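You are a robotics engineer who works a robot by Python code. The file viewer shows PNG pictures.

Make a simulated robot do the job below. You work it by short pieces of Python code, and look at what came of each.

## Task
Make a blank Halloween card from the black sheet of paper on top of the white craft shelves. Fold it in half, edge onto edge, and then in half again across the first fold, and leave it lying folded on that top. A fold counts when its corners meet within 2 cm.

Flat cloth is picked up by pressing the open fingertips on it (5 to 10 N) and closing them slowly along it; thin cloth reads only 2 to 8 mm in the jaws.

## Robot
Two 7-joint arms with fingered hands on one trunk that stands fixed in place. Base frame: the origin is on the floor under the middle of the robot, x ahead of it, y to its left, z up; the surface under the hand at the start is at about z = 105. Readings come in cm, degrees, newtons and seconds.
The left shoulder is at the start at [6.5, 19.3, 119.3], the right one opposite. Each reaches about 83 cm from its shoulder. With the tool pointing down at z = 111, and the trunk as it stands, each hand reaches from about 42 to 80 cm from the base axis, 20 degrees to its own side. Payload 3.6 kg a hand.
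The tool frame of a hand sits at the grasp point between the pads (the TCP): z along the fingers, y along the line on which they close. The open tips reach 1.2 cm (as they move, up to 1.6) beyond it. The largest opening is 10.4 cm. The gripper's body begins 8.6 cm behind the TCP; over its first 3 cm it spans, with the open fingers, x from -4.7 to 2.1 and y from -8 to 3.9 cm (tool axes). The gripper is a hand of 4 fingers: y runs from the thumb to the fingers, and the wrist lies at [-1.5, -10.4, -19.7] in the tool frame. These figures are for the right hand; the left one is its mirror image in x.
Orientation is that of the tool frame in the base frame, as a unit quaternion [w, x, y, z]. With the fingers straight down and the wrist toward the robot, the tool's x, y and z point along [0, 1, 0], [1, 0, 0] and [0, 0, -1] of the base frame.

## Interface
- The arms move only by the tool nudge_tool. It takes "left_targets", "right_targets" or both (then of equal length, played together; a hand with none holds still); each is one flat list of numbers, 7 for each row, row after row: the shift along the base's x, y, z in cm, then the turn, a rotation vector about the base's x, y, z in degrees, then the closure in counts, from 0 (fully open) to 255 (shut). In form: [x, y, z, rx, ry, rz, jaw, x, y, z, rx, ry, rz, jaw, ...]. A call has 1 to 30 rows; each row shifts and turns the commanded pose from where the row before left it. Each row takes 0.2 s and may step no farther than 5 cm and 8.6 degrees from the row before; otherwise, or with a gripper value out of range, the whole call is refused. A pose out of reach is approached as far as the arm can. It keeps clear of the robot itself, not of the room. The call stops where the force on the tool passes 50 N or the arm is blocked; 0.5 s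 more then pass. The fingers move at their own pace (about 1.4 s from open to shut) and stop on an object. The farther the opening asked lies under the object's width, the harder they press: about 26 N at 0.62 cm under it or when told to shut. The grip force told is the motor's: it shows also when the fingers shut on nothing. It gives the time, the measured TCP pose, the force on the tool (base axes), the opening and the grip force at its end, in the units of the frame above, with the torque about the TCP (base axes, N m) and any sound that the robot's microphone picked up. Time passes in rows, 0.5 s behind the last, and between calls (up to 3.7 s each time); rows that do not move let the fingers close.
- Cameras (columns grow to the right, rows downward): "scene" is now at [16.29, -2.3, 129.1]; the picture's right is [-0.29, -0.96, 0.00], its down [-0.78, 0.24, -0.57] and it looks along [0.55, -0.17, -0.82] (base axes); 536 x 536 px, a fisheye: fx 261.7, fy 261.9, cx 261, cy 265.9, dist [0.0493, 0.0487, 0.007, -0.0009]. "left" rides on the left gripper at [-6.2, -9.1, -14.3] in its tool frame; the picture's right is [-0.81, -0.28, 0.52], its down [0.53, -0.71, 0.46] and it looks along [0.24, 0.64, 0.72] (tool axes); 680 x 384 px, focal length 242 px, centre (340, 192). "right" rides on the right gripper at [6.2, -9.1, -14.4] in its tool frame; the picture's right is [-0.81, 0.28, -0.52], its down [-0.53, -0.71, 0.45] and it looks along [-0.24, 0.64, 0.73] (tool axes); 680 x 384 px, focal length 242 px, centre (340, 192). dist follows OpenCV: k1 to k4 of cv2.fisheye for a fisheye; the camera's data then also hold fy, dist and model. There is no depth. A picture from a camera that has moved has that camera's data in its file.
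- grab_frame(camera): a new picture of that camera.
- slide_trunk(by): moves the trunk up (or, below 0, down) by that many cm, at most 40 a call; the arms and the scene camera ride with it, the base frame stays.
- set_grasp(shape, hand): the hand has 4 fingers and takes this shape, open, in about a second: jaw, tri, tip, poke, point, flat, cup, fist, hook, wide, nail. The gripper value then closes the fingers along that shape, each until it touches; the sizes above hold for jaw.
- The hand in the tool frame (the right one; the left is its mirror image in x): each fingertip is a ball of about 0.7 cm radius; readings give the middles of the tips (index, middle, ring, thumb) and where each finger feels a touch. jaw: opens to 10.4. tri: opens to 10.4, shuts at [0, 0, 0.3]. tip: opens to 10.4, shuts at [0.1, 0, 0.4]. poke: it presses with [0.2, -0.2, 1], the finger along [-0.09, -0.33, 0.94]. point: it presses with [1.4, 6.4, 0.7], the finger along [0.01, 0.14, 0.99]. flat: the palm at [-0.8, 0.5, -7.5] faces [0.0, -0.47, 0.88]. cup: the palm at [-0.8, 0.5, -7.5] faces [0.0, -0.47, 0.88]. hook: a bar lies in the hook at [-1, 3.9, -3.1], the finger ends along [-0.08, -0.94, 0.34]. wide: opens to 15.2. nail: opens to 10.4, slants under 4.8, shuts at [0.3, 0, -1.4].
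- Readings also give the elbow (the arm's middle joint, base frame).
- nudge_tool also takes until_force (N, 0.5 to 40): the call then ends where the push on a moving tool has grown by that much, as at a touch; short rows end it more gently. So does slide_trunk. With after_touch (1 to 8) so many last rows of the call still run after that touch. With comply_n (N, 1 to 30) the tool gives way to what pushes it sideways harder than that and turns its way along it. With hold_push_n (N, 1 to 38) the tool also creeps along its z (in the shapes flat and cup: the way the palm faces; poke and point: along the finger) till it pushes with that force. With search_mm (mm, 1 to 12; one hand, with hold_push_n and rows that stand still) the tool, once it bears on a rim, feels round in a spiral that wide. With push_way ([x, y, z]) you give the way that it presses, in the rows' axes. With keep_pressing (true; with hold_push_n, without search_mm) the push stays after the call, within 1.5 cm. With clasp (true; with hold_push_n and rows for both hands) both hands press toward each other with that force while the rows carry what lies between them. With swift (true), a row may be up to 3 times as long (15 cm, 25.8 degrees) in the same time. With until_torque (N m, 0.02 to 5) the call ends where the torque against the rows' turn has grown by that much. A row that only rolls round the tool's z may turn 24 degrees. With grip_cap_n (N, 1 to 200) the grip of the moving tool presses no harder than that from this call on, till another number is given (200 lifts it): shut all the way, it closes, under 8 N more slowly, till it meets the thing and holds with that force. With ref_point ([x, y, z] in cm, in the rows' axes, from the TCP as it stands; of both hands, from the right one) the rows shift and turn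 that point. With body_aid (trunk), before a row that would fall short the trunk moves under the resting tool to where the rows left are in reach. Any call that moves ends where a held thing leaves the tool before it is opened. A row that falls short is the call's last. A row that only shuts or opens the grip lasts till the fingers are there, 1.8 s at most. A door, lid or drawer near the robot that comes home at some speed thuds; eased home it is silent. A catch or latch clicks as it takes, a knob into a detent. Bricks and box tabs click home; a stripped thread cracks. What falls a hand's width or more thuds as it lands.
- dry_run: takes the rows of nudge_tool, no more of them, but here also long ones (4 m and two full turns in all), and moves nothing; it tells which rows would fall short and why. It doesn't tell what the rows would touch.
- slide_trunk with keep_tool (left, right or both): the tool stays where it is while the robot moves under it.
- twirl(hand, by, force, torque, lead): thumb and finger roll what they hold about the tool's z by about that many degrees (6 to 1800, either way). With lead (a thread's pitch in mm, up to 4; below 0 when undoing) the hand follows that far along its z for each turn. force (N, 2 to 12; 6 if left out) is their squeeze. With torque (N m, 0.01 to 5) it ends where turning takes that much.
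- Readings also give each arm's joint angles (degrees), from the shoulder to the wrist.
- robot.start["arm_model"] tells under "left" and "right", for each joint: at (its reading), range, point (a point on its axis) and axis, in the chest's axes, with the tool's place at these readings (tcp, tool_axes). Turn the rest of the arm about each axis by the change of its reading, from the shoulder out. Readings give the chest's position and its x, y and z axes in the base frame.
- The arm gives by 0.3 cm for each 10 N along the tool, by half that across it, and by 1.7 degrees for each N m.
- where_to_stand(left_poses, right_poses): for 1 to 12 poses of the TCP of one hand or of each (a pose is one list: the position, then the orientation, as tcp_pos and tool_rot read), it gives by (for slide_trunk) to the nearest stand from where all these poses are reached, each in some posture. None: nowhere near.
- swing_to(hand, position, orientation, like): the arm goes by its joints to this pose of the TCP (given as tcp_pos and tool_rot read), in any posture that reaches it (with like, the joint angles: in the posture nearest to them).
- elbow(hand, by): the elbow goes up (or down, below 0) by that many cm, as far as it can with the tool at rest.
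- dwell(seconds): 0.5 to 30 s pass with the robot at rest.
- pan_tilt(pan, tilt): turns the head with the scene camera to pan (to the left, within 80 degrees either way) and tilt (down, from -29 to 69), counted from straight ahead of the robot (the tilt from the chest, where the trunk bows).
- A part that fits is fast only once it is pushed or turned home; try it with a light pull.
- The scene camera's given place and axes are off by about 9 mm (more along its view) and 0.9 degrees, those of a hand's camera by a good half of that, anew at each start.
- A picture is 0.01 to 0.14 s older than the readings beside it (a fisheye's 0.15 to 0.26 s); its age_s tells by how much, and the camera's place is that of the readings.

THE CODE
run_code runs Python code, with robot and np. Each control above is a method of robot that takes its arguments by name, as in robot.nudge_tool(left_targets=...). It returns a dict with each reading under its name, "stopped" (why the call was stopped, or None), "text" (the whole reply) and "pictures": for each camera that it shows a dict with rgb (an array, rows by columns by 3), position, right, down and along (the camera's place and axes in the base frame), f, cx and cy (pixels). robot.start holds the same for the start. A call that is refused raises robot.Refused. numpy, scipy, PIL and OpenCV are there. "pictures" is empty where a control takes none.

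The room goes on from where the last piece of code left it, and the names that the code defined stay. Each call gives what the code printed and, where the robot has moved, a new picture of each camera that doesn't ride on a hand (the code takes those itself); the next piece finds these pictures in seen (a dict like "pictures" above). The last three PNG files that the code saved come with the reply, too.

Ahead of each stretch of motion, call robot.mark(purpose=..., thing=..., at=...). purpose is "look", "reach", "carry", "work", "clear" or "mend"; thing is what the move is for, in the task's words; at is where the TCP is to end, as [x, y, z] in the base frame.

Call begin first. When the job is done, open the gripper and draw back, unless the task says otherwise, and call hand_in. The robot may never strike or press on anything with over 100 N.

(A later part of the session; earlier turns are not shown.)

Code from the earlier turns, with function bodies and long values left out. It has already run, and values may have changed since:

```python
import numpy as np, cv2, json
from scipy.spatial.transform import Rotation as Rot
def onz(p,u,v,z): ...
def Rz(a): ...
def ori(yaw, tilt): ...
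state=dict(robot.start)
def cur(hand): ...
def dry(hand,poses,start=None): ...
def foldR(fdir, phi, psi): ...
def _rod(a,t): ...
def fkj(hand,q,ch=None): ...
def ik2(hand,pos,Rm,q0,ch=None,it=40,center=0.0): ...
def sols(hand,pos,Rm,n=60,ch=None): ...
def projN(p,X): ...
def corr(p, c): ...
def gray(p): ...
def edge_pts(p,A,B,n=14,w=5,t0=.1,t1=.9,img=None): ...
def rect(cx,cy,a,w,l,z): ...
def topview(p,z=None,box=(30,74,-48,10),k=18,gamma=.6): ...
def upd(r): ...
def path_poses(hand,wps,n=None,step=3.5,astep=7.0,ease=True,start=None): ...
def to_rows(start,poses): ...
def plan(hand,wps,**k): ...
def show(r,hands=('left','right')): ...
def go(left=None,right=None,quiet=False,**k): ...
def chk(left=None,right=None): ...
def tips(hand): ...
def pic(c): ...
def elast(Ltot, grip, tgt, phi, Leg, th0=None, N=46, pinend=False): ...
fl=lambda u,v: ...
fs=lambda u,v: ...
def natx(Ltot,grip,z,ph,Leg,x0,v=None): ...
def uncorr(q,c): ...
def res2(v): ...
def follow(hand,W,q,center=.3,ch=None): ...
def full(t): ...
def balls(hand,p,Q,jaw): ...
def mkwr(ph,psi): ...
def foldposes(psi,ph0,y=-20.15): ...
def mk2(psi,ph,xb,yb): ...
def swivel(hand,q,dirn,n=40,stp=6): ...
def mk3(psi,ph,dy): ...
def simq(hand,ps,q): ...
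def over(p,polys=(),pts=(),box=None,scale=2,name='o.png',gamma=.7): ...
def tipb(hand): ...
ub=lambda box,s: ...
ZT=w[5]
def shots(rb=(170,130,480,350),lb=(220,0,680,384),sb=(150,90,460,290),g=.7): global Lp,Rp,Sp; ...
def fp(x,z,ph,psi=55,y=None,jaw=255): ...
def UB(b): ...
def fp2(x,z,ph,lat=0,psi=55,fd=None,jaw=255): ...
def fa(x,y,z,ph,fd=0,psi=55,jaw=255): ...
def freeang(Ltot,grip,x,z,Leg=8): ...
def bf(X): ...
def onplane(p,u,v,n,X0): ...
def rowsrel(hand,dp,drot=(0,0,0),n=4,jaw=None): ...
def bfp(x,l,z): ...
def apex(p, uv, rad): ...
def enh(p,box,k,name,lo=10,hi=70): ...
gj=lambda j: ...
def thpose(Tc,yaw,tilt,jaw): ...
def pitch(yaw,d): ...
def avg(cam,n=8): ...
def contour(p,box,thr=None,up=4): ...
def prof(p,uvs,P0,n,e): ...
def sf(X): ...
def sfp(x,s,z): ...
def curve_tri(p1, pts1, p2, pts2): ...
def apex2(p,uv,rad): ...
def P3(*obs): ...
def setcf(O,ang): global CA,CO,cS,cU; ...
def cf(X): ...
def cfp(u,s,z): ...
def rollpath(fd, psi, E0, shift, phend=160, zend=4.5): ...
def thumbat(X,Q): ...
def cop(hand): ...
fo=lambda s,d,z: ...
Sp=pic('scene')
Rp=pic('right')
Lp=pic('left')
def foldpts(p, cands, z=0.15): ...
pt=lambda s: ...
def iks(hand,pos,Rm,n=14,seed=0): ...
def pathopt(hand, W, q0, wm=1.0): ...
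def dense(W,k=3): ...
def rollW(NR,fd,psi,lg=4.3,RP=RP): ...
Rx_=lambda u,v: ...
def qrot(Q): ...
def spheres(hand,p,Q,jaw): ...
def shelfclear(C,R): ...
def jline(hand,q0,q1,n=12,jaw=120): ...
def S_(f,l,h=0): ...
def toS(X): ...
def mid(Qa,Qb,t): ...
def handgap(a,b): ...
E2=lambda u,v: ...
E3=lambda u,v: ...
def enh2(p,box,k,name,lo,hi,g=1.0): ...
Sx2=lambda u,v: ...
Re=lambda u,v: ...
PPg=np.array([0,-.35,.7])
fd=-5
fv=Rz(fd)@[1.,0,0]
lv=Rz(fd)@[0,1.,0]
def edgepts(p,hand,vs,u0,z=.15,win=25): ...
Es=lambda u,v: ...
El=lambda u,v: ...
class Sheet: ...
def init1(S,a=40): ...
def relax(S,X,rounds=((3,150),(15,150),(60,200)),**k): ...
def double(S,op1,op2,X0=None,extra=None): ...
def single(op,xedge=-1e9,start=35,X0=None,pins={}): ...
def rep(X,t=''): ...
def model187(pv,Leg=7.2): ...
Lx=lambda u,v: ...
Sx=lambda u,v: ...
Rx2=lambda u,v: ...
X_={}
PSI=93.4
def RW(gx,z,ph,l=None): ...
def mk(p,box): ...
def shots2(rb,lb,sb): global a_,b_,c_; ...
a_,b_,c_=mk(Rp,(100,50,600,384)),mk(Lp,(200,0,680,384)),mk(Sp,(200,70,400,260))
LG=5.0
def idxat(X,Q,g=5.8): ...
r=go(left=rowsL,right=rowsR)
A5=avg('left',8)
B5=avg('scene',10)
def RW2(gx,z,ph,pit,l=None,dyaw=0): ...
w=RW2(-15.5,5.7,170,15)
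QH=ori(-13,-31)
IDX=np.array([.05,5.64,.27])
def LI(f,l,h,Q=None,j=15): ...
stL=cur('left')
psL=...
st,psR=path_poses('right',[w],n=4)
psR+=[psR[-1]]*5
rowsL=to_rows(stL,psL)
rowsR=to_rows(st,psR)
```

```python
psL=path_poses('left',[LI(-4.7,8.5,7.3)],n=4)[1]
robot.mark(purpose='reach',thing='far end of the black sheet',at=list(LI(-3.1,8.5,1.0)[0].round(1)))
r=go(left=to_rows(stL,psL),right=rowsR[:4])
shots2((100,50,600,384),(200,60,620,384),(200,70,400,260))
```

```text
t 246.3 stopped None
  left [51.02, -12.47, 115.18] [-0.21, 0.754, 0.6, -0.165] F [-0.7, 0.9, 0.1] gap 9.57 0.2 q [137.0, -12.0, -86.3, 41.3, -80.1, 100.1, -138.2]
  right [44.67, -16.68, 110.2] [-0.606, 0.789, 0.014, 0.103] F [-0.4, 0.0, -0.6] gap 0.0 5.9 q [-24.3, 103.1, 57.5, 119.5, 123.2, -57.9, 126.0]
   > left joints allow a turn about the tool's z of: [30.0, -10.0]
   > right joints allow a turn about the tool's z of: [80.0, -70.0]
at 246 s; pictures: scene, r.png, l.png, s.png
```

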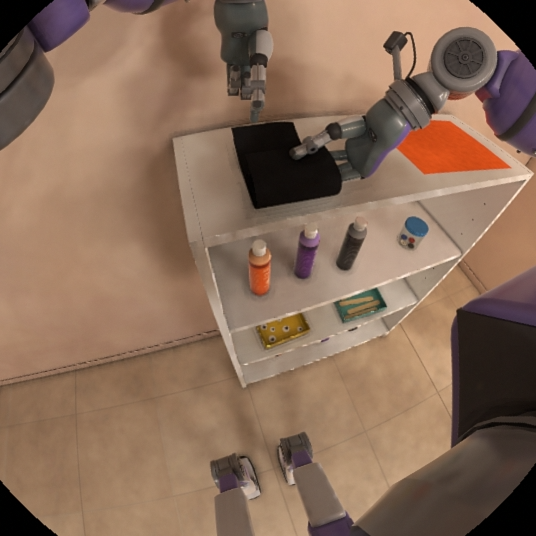

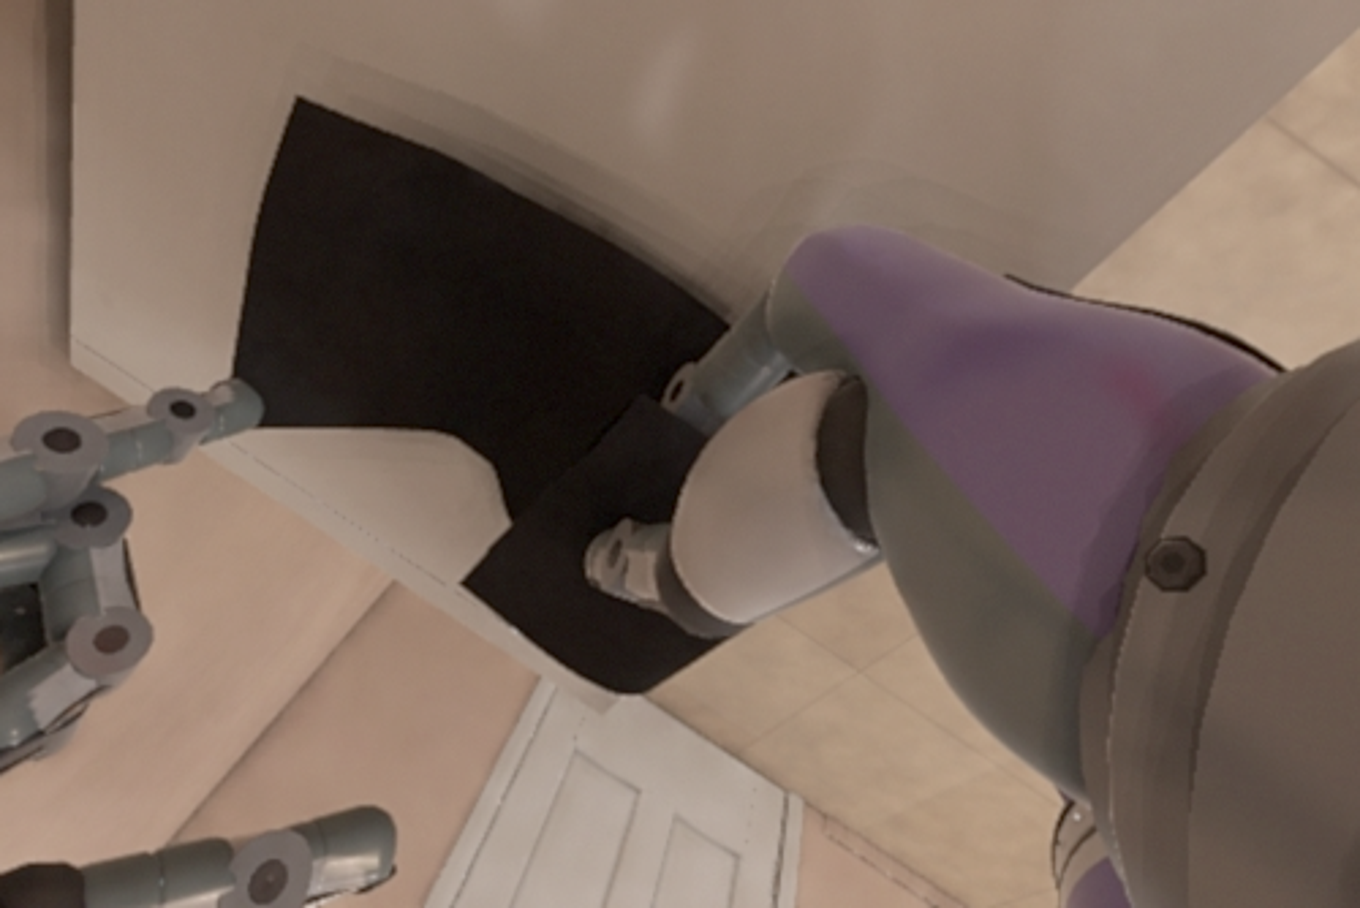

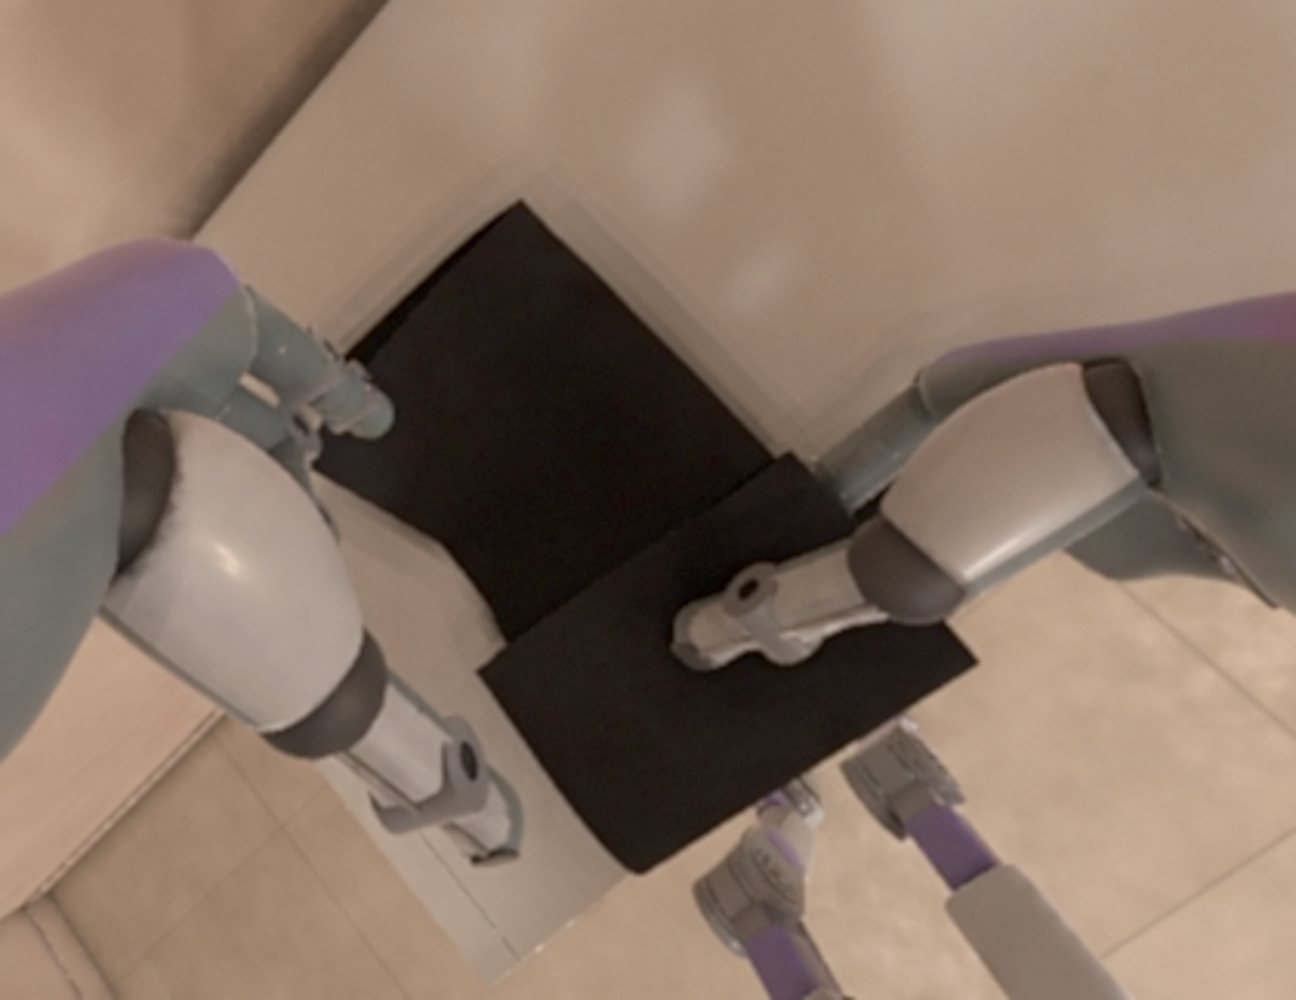

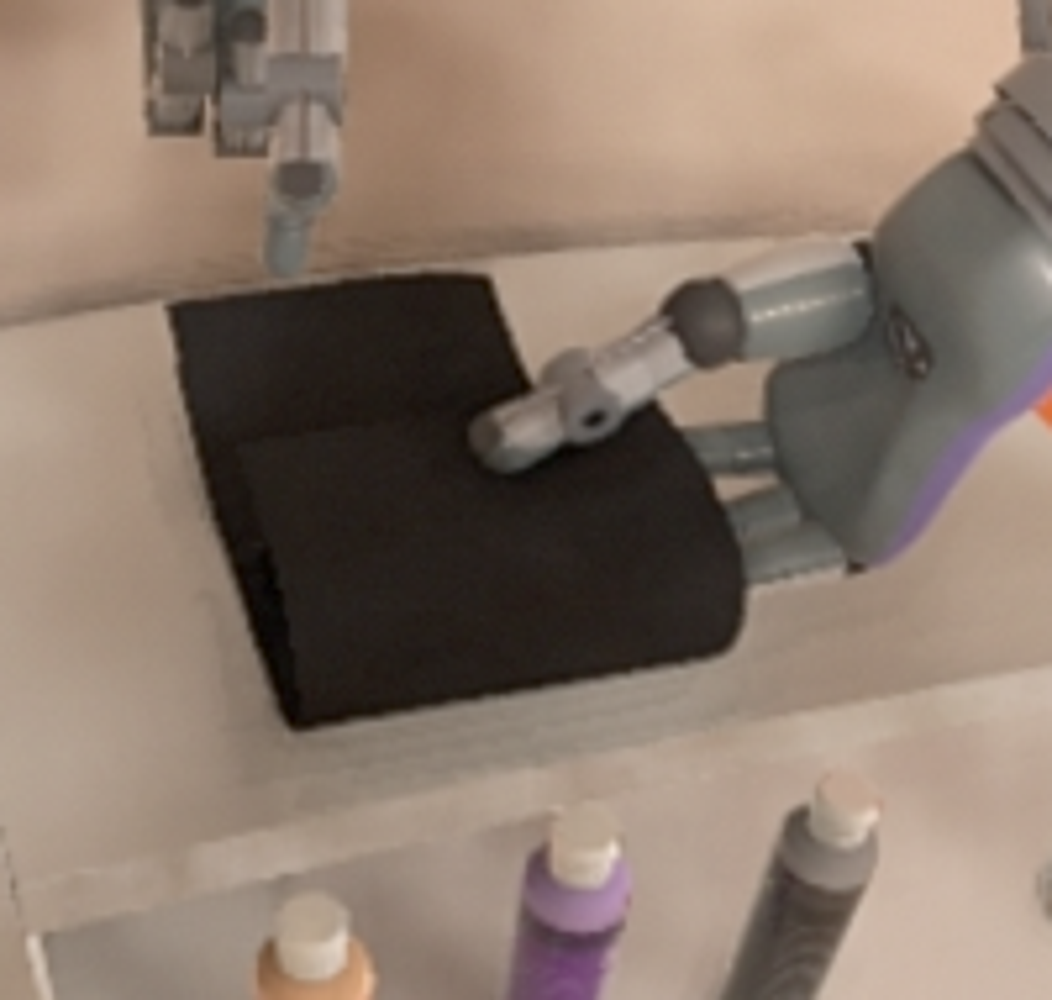

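```python
for X,e in curve_tri(Rp,[a_(*x)[1:] for x in [(297,96),(268,190),(247,290),(233,375)]],Sp,[c_(*x)[1:] for x in [(492,279),(440,271),(370,277),(280,291),(165,304)]]): print('far edge',toS(X),e)
for nm,o in dict(FL=(a_(460,584),b_(477,671)),NL=(a_(641,393),b_(790,452))).items(): print(nm,toS(P3(*o)[0]))
print(toS(tips('left')[0]))
```

```text
far edge [-2.13  1.35  4.62] 0.0
far edge [-2.44  3.83  5.07] 0.0
far edge [-2.74  7.15  5.08] 0.01
far edge [-3.24 10.32  5.24] 0.01
FL [-12.7   11.3    5.72]
NL [-12.93   0.42   6.8 ]
[-4.67  8.59  7.27]
at 246 s; pictures: none, as the robot has not moved
```

```python
stL=cur('left'); psL=[LI(-4.55,8.5,6.2),LI(-4.4,8.5,5.0),LI(-3.8,8.5,4.0),LI(-3.3,8.5,3.0),LI(-2.95,8.5,2.1),LI(-2.85,8.5,1.5)]
rows=to_rows(stL,psL); t=full(chk(left=rows+[[0,0,-.8,0,0,0,15]])); print(t)
if t.startswith('every'):
    r=go(left=rows,quiet=True)
    d=-fv*1.5-lv*.6
    r=go(left=[[0,0,-.2,0,0,0,15]]*2+[[0,0,0,0,0,0,15]]*2+rowsrel('left',d,n=3),hold_push_n=4,push_way=[0,0,-1],keep_pressing=True)
    print([toS(t) for t in tips('left')[[0,3]]],r.get('left_touch'))
    shots2((100,50,600,384),(200,60,620,384),(200,70,400,260))
```

```text
every row is in reach
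t 249.9 stopped None
  left [51.33, -13.23, 108.76] [-0.204, 0.756, 0.6, -0.165] F [0.8, -0.3, 4.5] gap 9.73 0.1 q [130.7, -9.6, -88.8, 49.3, -83.0, 93.4, -133.6]
   > left joints allow a turn about the tool's z of: [40.0, -20.0]
[array([-4.23,  7.77,  0.8 ]), array([-13.9 ,   9.18,   6.66])] None
at 250 s; pictures: scene, r.png, l.png, s.png
```

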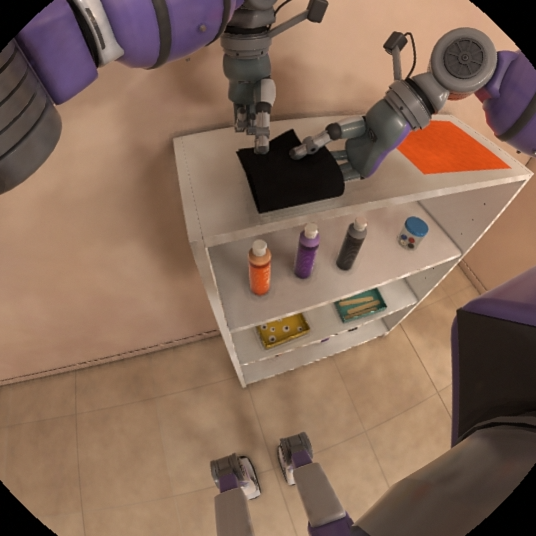

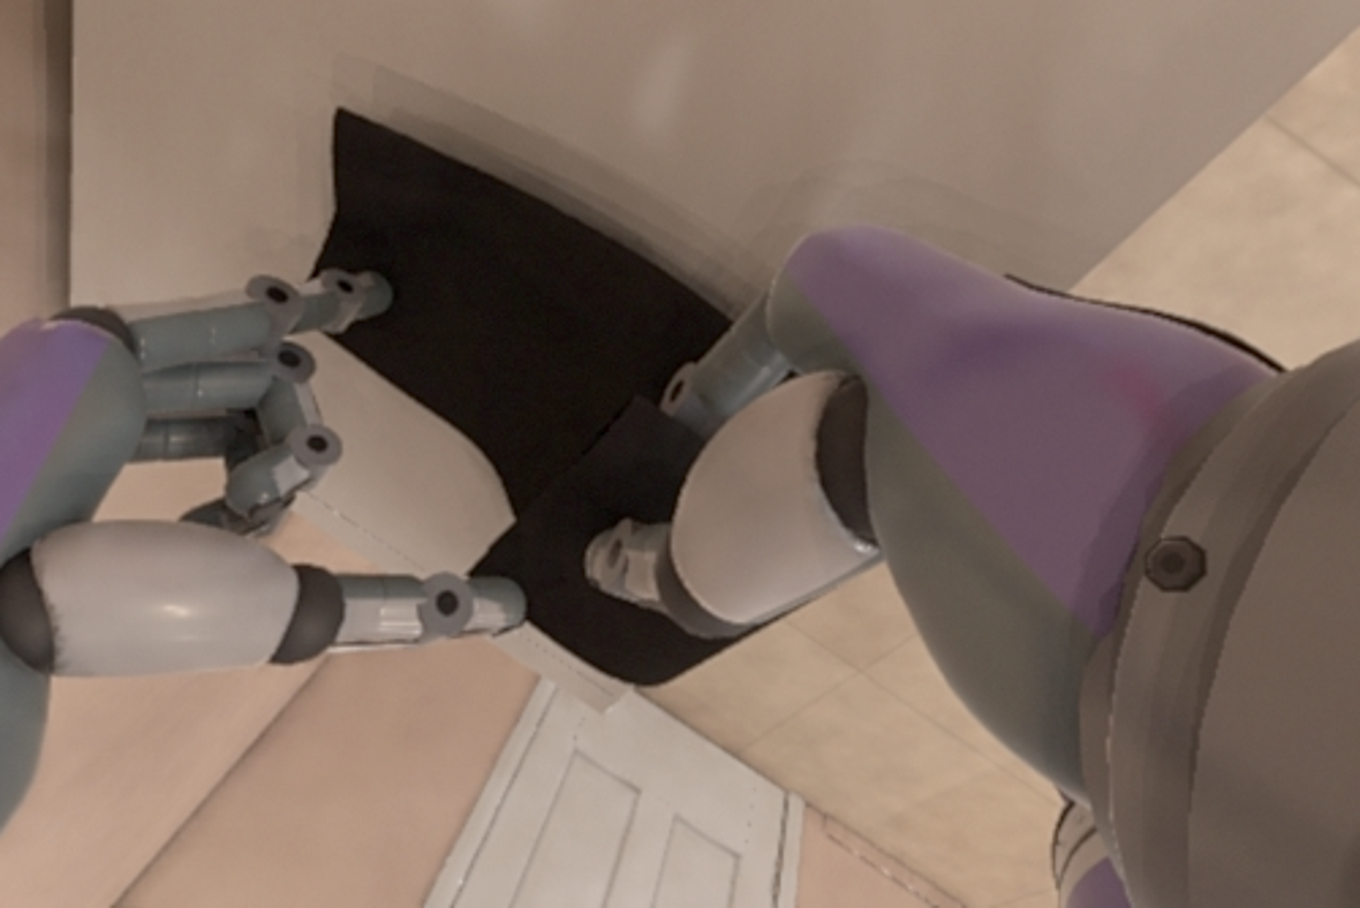

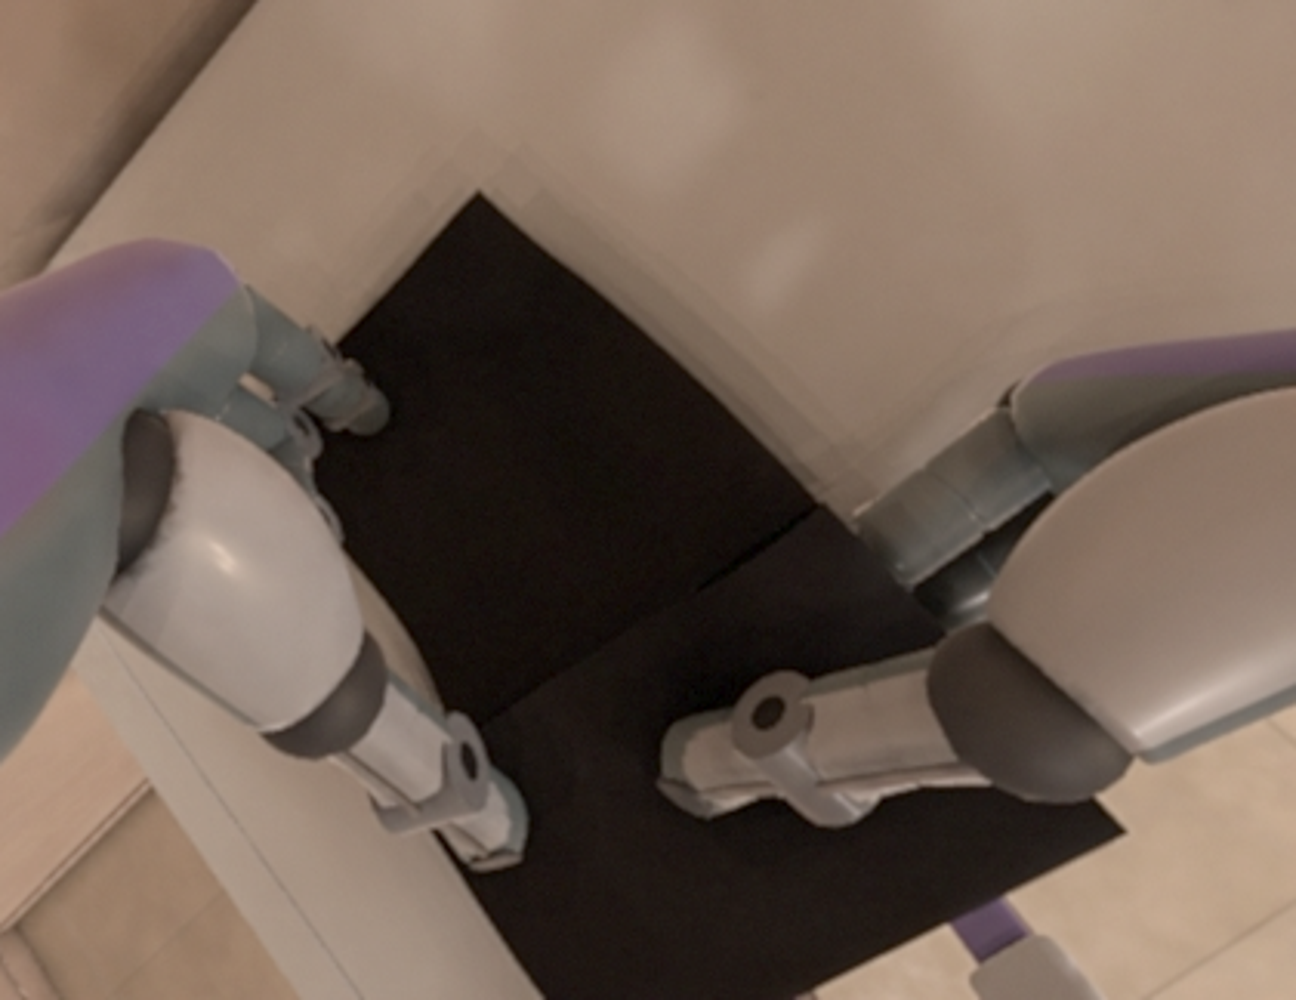

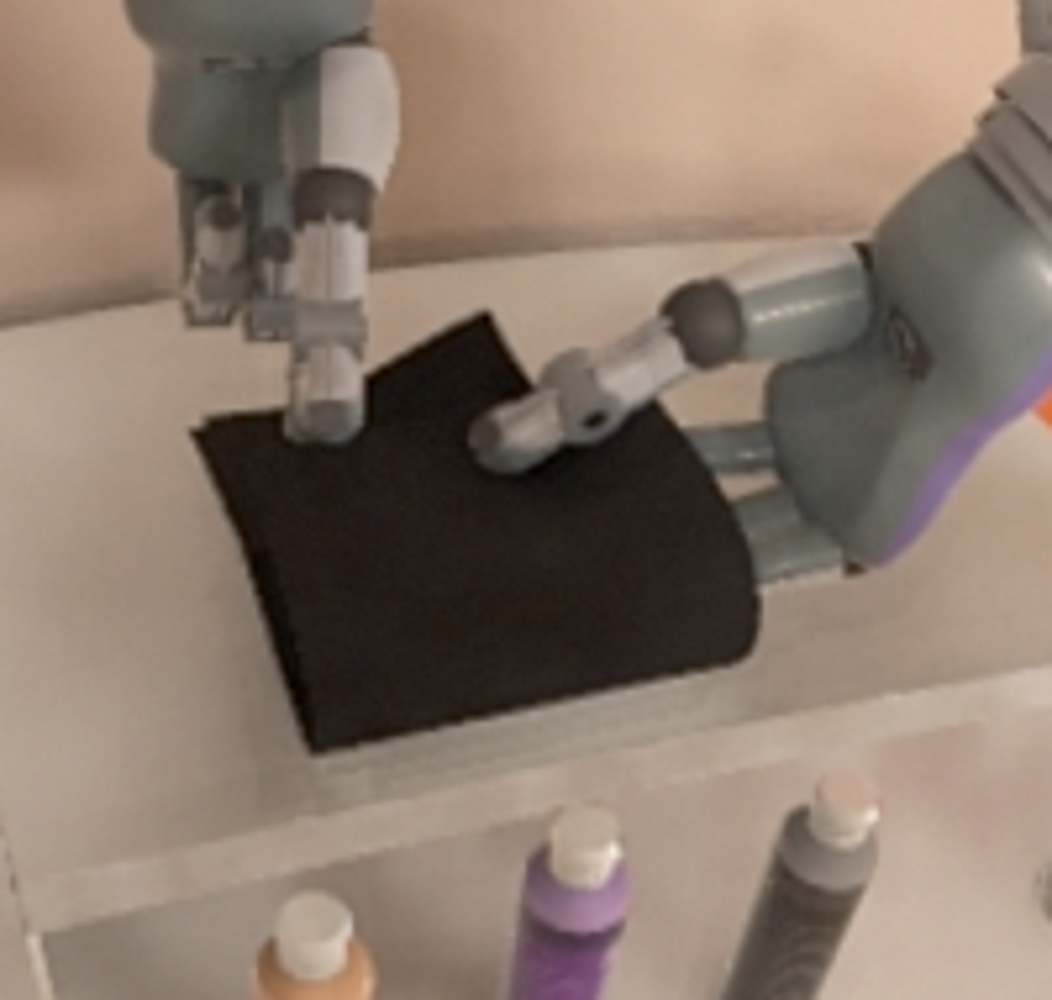

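```python
shots2((0,0,680,384),(0,0,680,384),(130,130,430,430))
```

```text
at 250 s; pictures: r.png, l.png, s.png
```

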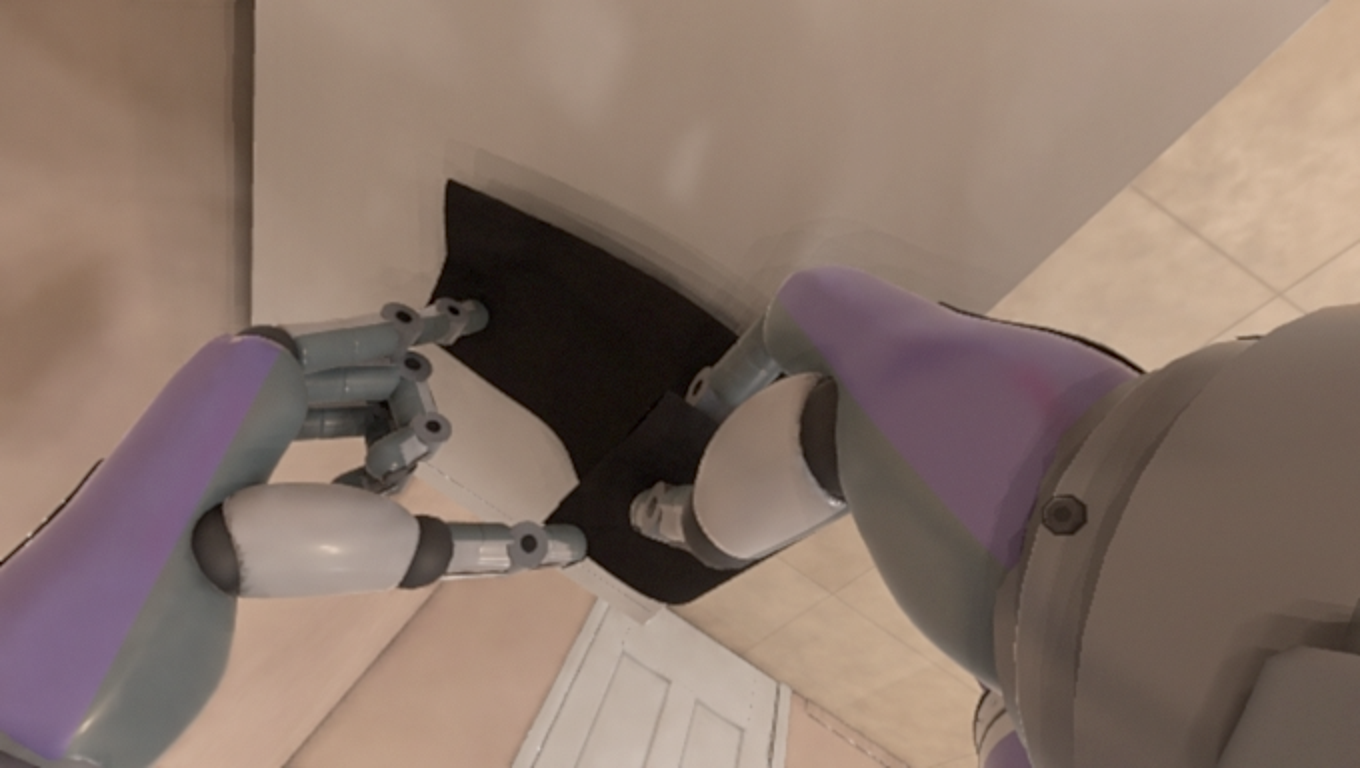

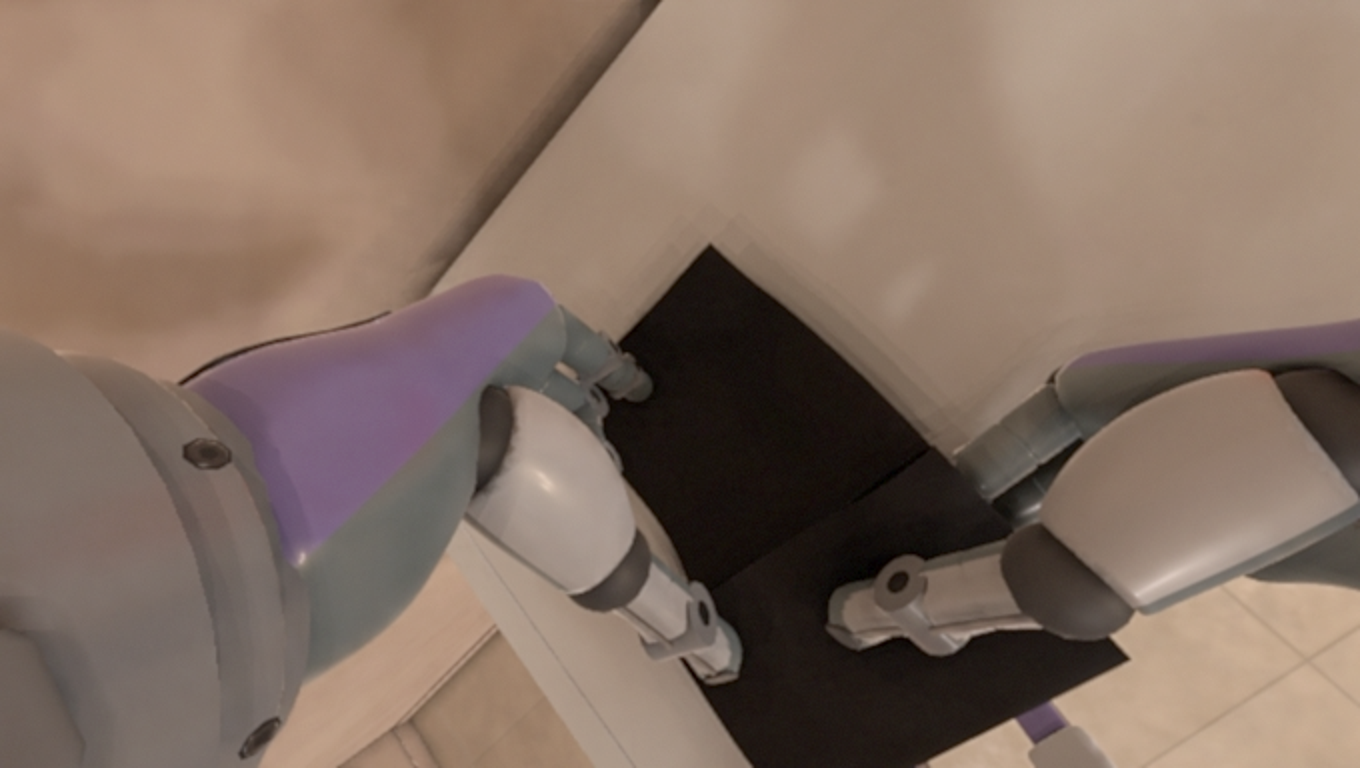

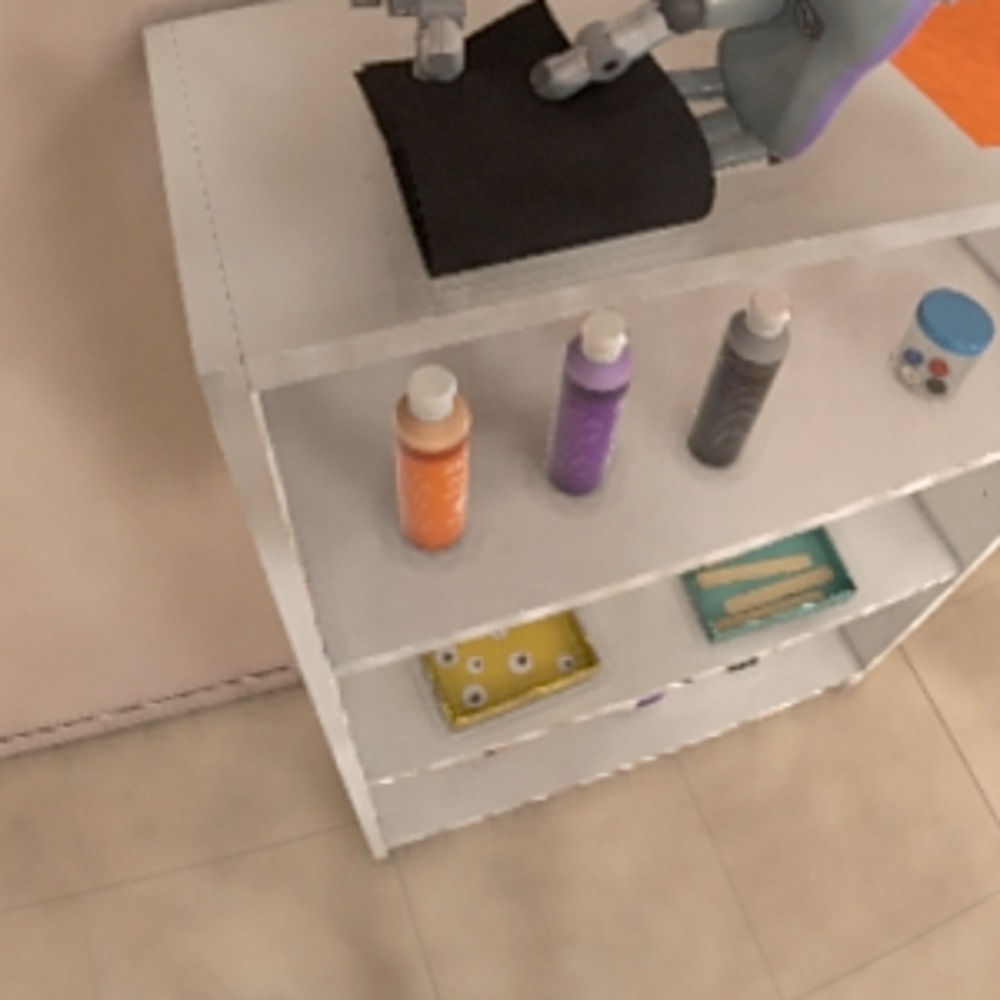

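```python
shots2((180,70,420,320),(280,100,600,384),(170,60,380,230))
print(toS(onz(Rp,449/2,180/2,ZT+1)))
X,e=P3((Rp,449/2-.25,180/2-.25),(Lp,710/2-.25,244/2-.25)); print('NR lower',toS(X),e)
X,e=P3((Rp,668/2-.25,392/2-.25),(Lp,932/2-.25,447/2-.25)); print('flap NL',toS(X),e)
print(toS(tips('left')[0]),toS(tips('left')[3]),[toS(x) for x in tips('right')])
```

```text
[-1.04  3.09  1.  ]
NR lower [-2.84  1.25  4.04] [0.02, 0.02]
flap NL [-12.84   0.46   6.97] [0.04, 0.04]
[-4.23  7.77  0.8 ] [-13.9    9.18   6.66] [array([-14.58,   4.85,   5.03]), array([-16.36,   4.73,   4.68]), array([-18.03,   4.58,   4.93]), array([-15.41,   5.03,   6.37])]
at 250 s; pictures: r.png, l.png, s.png
```

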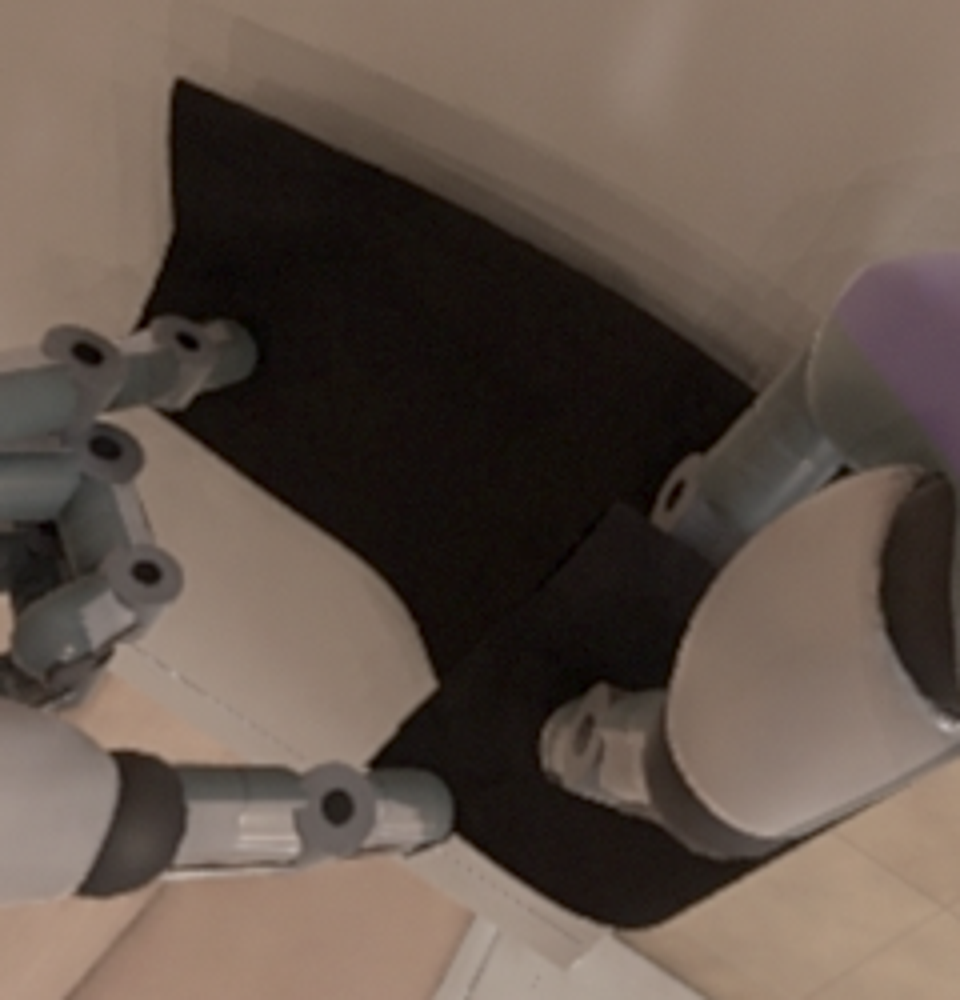

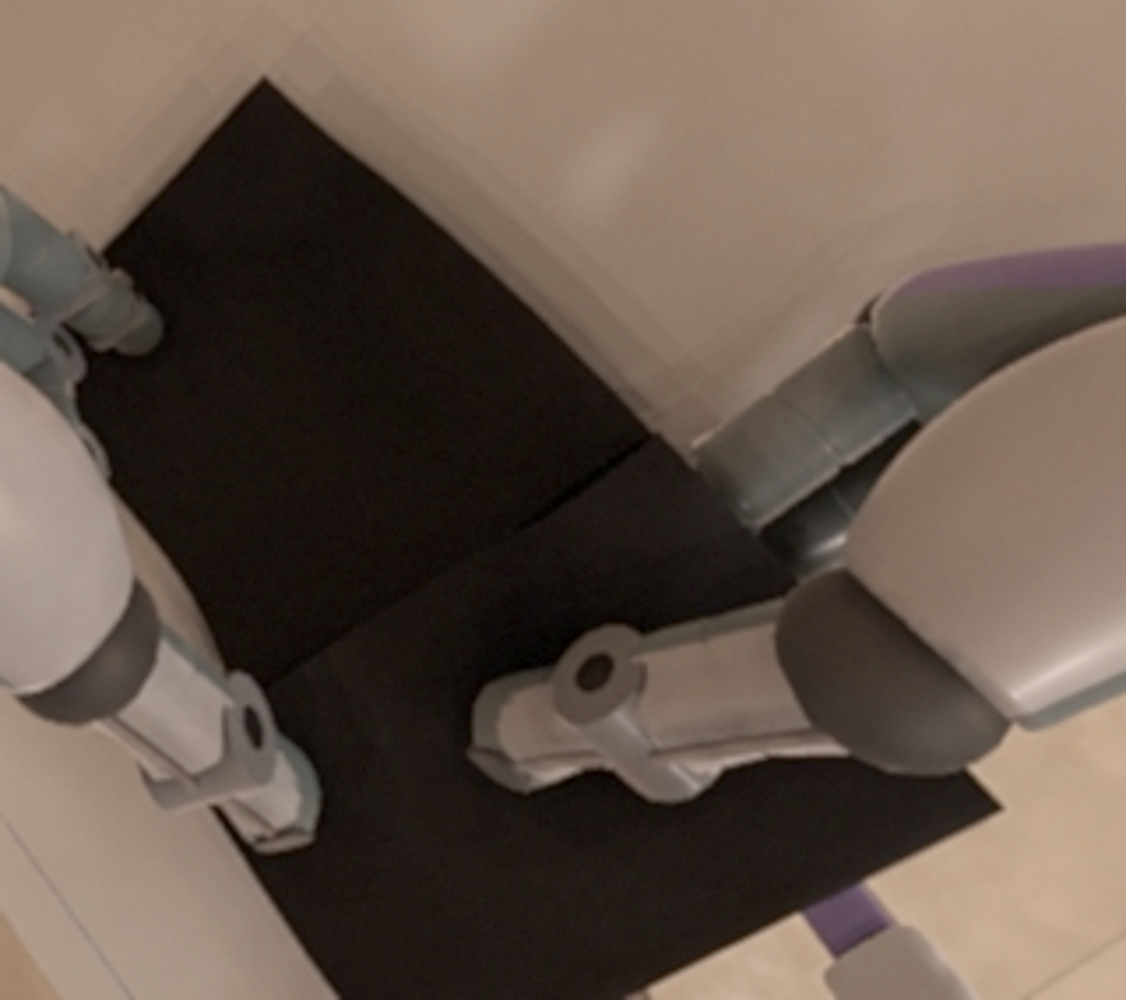

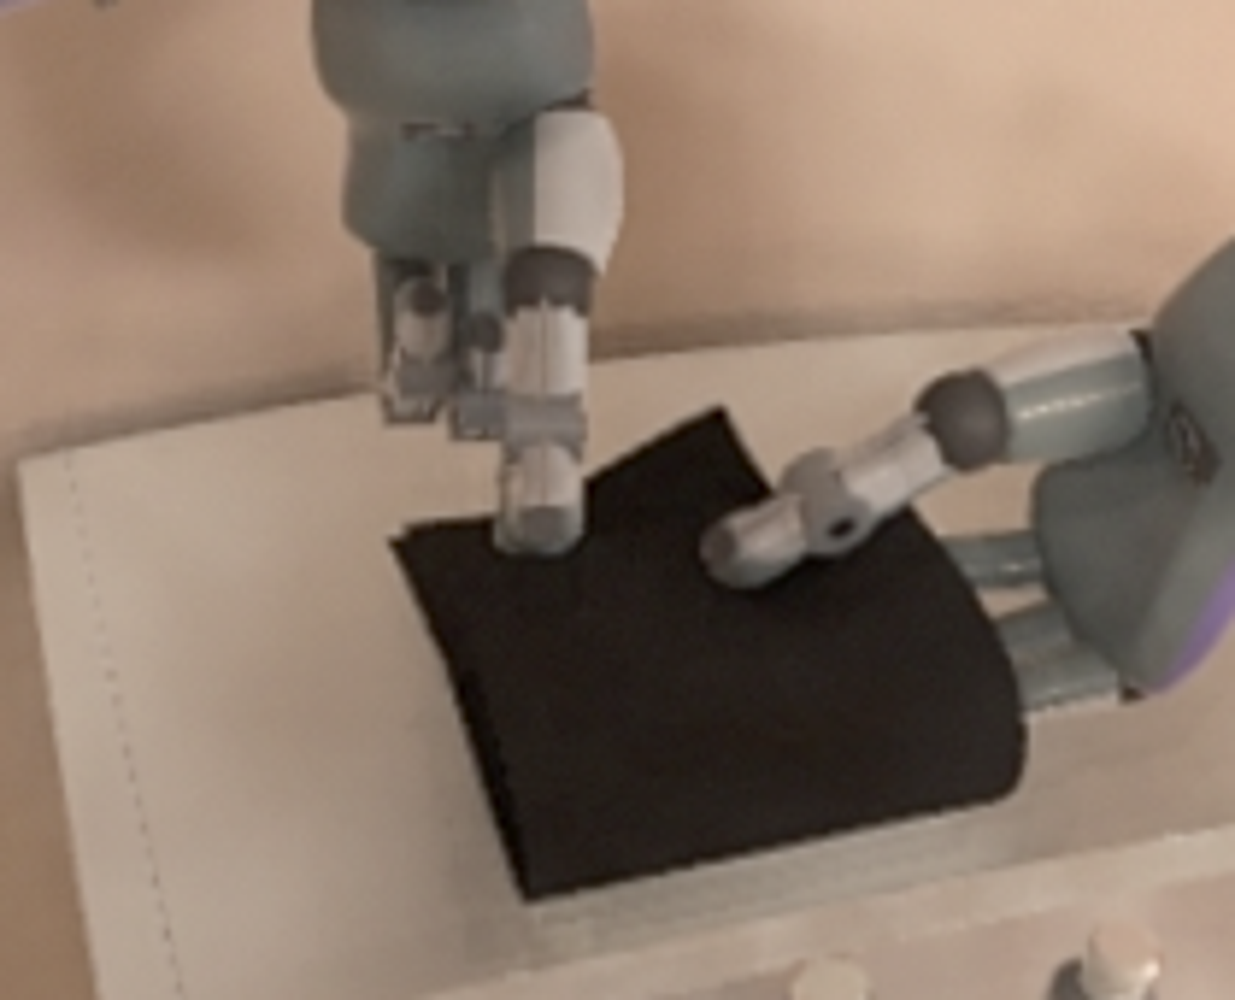

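```python
for uv in [(173,235),(150,300),(137,328),(160,412),(260,485),(370,565),(410,620)]:
    print(uv,[toS(onz(*a_(*uv),ZT+h)) for h in (0.2,0.8)])
print(toS(onz(*b_(103,250),ZT+.3)),toS(onz(*b_(103,250),ZT+.8)))
print('FL',toS(P3(a_(372,765),c_(405,528))[0]), P3(a_(372,765),c_(405,528))[1])
pl,Ql=cur('left')
for g in (-15.5,-12,-9,-7,-6,-5):
    for z in (5.7,5.0):
        w=RW2(g,z,170,15); print(g,z,handgap((pl,Ql,15),w),shelfclear('right',*w) if True else '')
```

```text
(173, 235) [array([-1.61,  6.92,  0.2 ]), array([-1.94,  6.45,  0.8 ])]
(150, 300) [array([-1.66,  8.93,  0.2 ]), array([-1.99,  8.39,  0.8 ])]
(137, 328) [array([-1.62,  9.92,  0.2 ]), array([-1.95,  9.35,  0.8 ])]
(160, 412) [array([-2.97, 11.76,  0.2 ]), array([-3.25, 11.14,  0.8 ])]
(260, 485) [array([-6.12, 11.66,  0.2 ]), array([-6.31, 11.04,  0.8 ])]
(370, 565) [array([-9.65, 11.54,  0.2 ]), array([-9.72, 10.92,  0.8 ])]
(410, 620) [array([-11.37,  12.28,   0.2 ]), array([-11.39,  11.63,   0.8 ])]
[-1.69  7.44  0.3 ] [-1.89  7.3   0.8 ]
FL [-12.52  11.84   5.49] [0.62, 0.62]
Traceback (most recent call last):
  File "code202", line 9, in <module>
    w=RW2(g,z,170,15); print(g,z,handgap((pl,Ql,15),w),shelfclear('right',*w) if True else '')
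                                                       ~~~~~~~~~~^^^^^^^^^^^^
TypeError: shelfclear() takes 2 positional arguments but 4 were given
at 250 s; pictures: none, as the robot has not moved
```

```python
print(state['left_fingertips'], IDX, PPg)
print([toS(x) for x in tips('left')])
print(state['text'])
```

```text
[[0.0, 5.73, 0.33], [0.93, -0.38, -4.68], [2.52, -0.63, -5.48], [0.01, -5.66, 0.23]] [0.05 5.64 0.27] [ 0.   -0.35  0.7 ]
[array([-4.23,  7.77,  0.8 ]), array([-6.8 ,  9.11,  8.21]), array([-6.38, 10.66,  9.02]), array([-13.9 ,   9.18,   6.66])]
time: 249.9
left_tcp_pos: [51.33, -13.23, 108.76]
left_tool_rot: [-0.204, 0.756, 0.6, -0.165]
left_contact_force: [0.8, -0.3, 4.5]
left_still pressing with: 4
left_ft_torque: [-0.05, -0.29, 0.06]
left_finger_gap: 9.73
left_grip_force: 0.1
left_shape: tip
left_fingertips: [[0.0, 5.73, 0.33], [0.93, -0.38, -4.68], [2.52, -0.63, -5.48], [0.01, -5.66, 0.23]]
left_joint angles: [130.7, -9.6, -88.8, 49.3, -83.0, 93.4, -133.6]
left_elbow: [35.99, 11.01, 126.6]
right_tcp_pos: [44.64, -16.65, 110.2]
right_tool_rot: [-0.606, 0.788, 0.014, 0.103]
right_contact_force: [0.5, -0.1, 1.0]
right_ft_torque: [-0.02, -0.02, 0.01]
right_finger_gap: 0.0
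right_grip_force: 5.9
right_shape: jaw
right_fingertips: [[0.65, 0.41, 0.52], [-1.16, 0.47, 0.37], [-2.76, -0.01, 0.07], [0.07, -1.05, 0.31]]
right_joint angles: [-24.3, 103.1, 57.4, 119.5, 123.2, -57.9, 126.0]
right_elbow: [14.97, -49.06, 123.69]
left joints allow a turn about the tool's z of: [40.0, -20.0]
trunk travel left (down, up): [-42.0, 11.7]
chest position: [4.78, -0.06, 119.76]
chest axes: [[0.8959, -0.0001, -0.4443], [0.0, 1.0, -0.0001], [0.4443, 0.0001, 0.8959]]
head pan, tilt: [-16.8, 54.9]
at 250 s; pictures: none, as the robot has not moved
```

```python
pl,Ql=cur('left')
def knuck(w):
    C,R=spheres('right',*w); h=C[:,2]-R-ZT; return h.min().round(2),int(h.argmin()),toS(C[h.argmin()])
print('now',knuck(RW2(-15.5,5.7,170,15)))
for z,ph,pit in [(5.7,170,15),(5.0,170,15),(5.0,160,15),(5.0,146,15),(5.5,146,15),(5.0,146,22),(5.0,155,22),(4.5,150,28)]:
    w=RW2(-6,z,ph,pit); 
    print(z,ph,pit,knuck(w),handgap((pl,Ql,15),w), (w[1].T@np.array([0,0,1])).round(2))
    print('   ',full(chk(right=plan('right',[w]))))
```

```text
now (np.float64(1.87), 10, array([-18.32,  -0.95,   2.82]))
5.7 170 15 (np.float64(1.87), 10, array([-8.82, -0.95,  2.82])) (np.float64(2.2), (np.int64(2), np.int64(0))) [ 0.18 -0.95 -0.25]
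    every row is in reach
5.0 170 15 (np.float64(1.17), 10, array([-8.82, -0.95,  2.12])) (np.float64(2.3), (np.int64(2), np.int64(0))) [ 0.18 -0.95 -0.25]
    every row is in reach
5.0 160 15 (np.float64(0.77), 10, array([-8.02, -1.06,  1.72])) (np.float64(2.1), (np.int64(2), np.int64(0))) [ 0.35 -0.91 -0.24]
    every row is in reach
5.0 146 15 (np.float64(0.43), 10, array([-6.82, -1.15,  1.38])) (np.float64(1.9), (np.int64(2), np.int64(0))) [ 0.55 -0.8  -0.23]
    every row is in reach
5.5 146 15 (np.float64(0.93), 10, array([-6.82, -1.15,  1.88])) (np.float64(1.8), (np.int64(2), np.int64(0))) [ 0.55 -0.8  -0.23]
    every row is in reach
5.0 146 22 (np.float64(1.03), 9, array([-6.98,  1.05,  1.93])) (np.float64(1.9), (np.int64(2), np.int64(0))) [ 0.54 -0.77 -0.34]
    every row is in reach
5.0 155 22 (np.float64(1.22), 9, array([-7.65,  1.13,  2.12])) (np.float64(2.1), (np.int64(2), np.int64(0))) [ 0.41 -0.84 -0.35]
    every row is in reach
4.5 150 28 (np.float64(1.03), 9, array([-7.28,  0.79,  1.93])) (np.float64(1.8), (np.int64(19), np.int64(19))) [ 0.47 -0.76 -0.44]
    every row is in reach
at 250 s; pictures: scene
```

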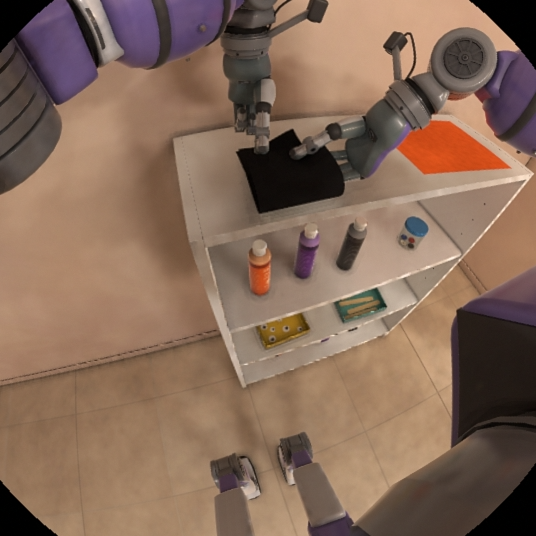

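```python
wp=[RW2(-10.5,5.5,168,15),RW2(-6.1,5.3,150,17)]
robot.mark(purpose='work',thing='black sheet of paper',at=list(wp[-1][0]))
rows=plan('right',wp,step=1.6,astep=4)
print(len(rows),full(chk(right=rows)))
r=go(right=rows); print(state['left_contact_force'],state['left_tcp_pos'])
shots2((150,90,470,330),(280,60,640,384),(190,70,380,230))
```

```text
11 every row is in reach
t 252.6 stopped None
  right [53.85, -17.7, 109.93] [-0.572, 0.779, 0.159, 0.202] F [-2.2, -1.8, 0.1] gap 0.0 6.4 q [-32.1, 112.5, 58.4, 105.0, 123.0, -44.6, 102.8]
   > right joints allow a turn about the tool's z of: [110.0, -50.0]
[0.9, 1.2, 2.7] [51.39, -13.3, 108.93]
at 253 s; pictures: scene, r.png, l.png, s.png
```

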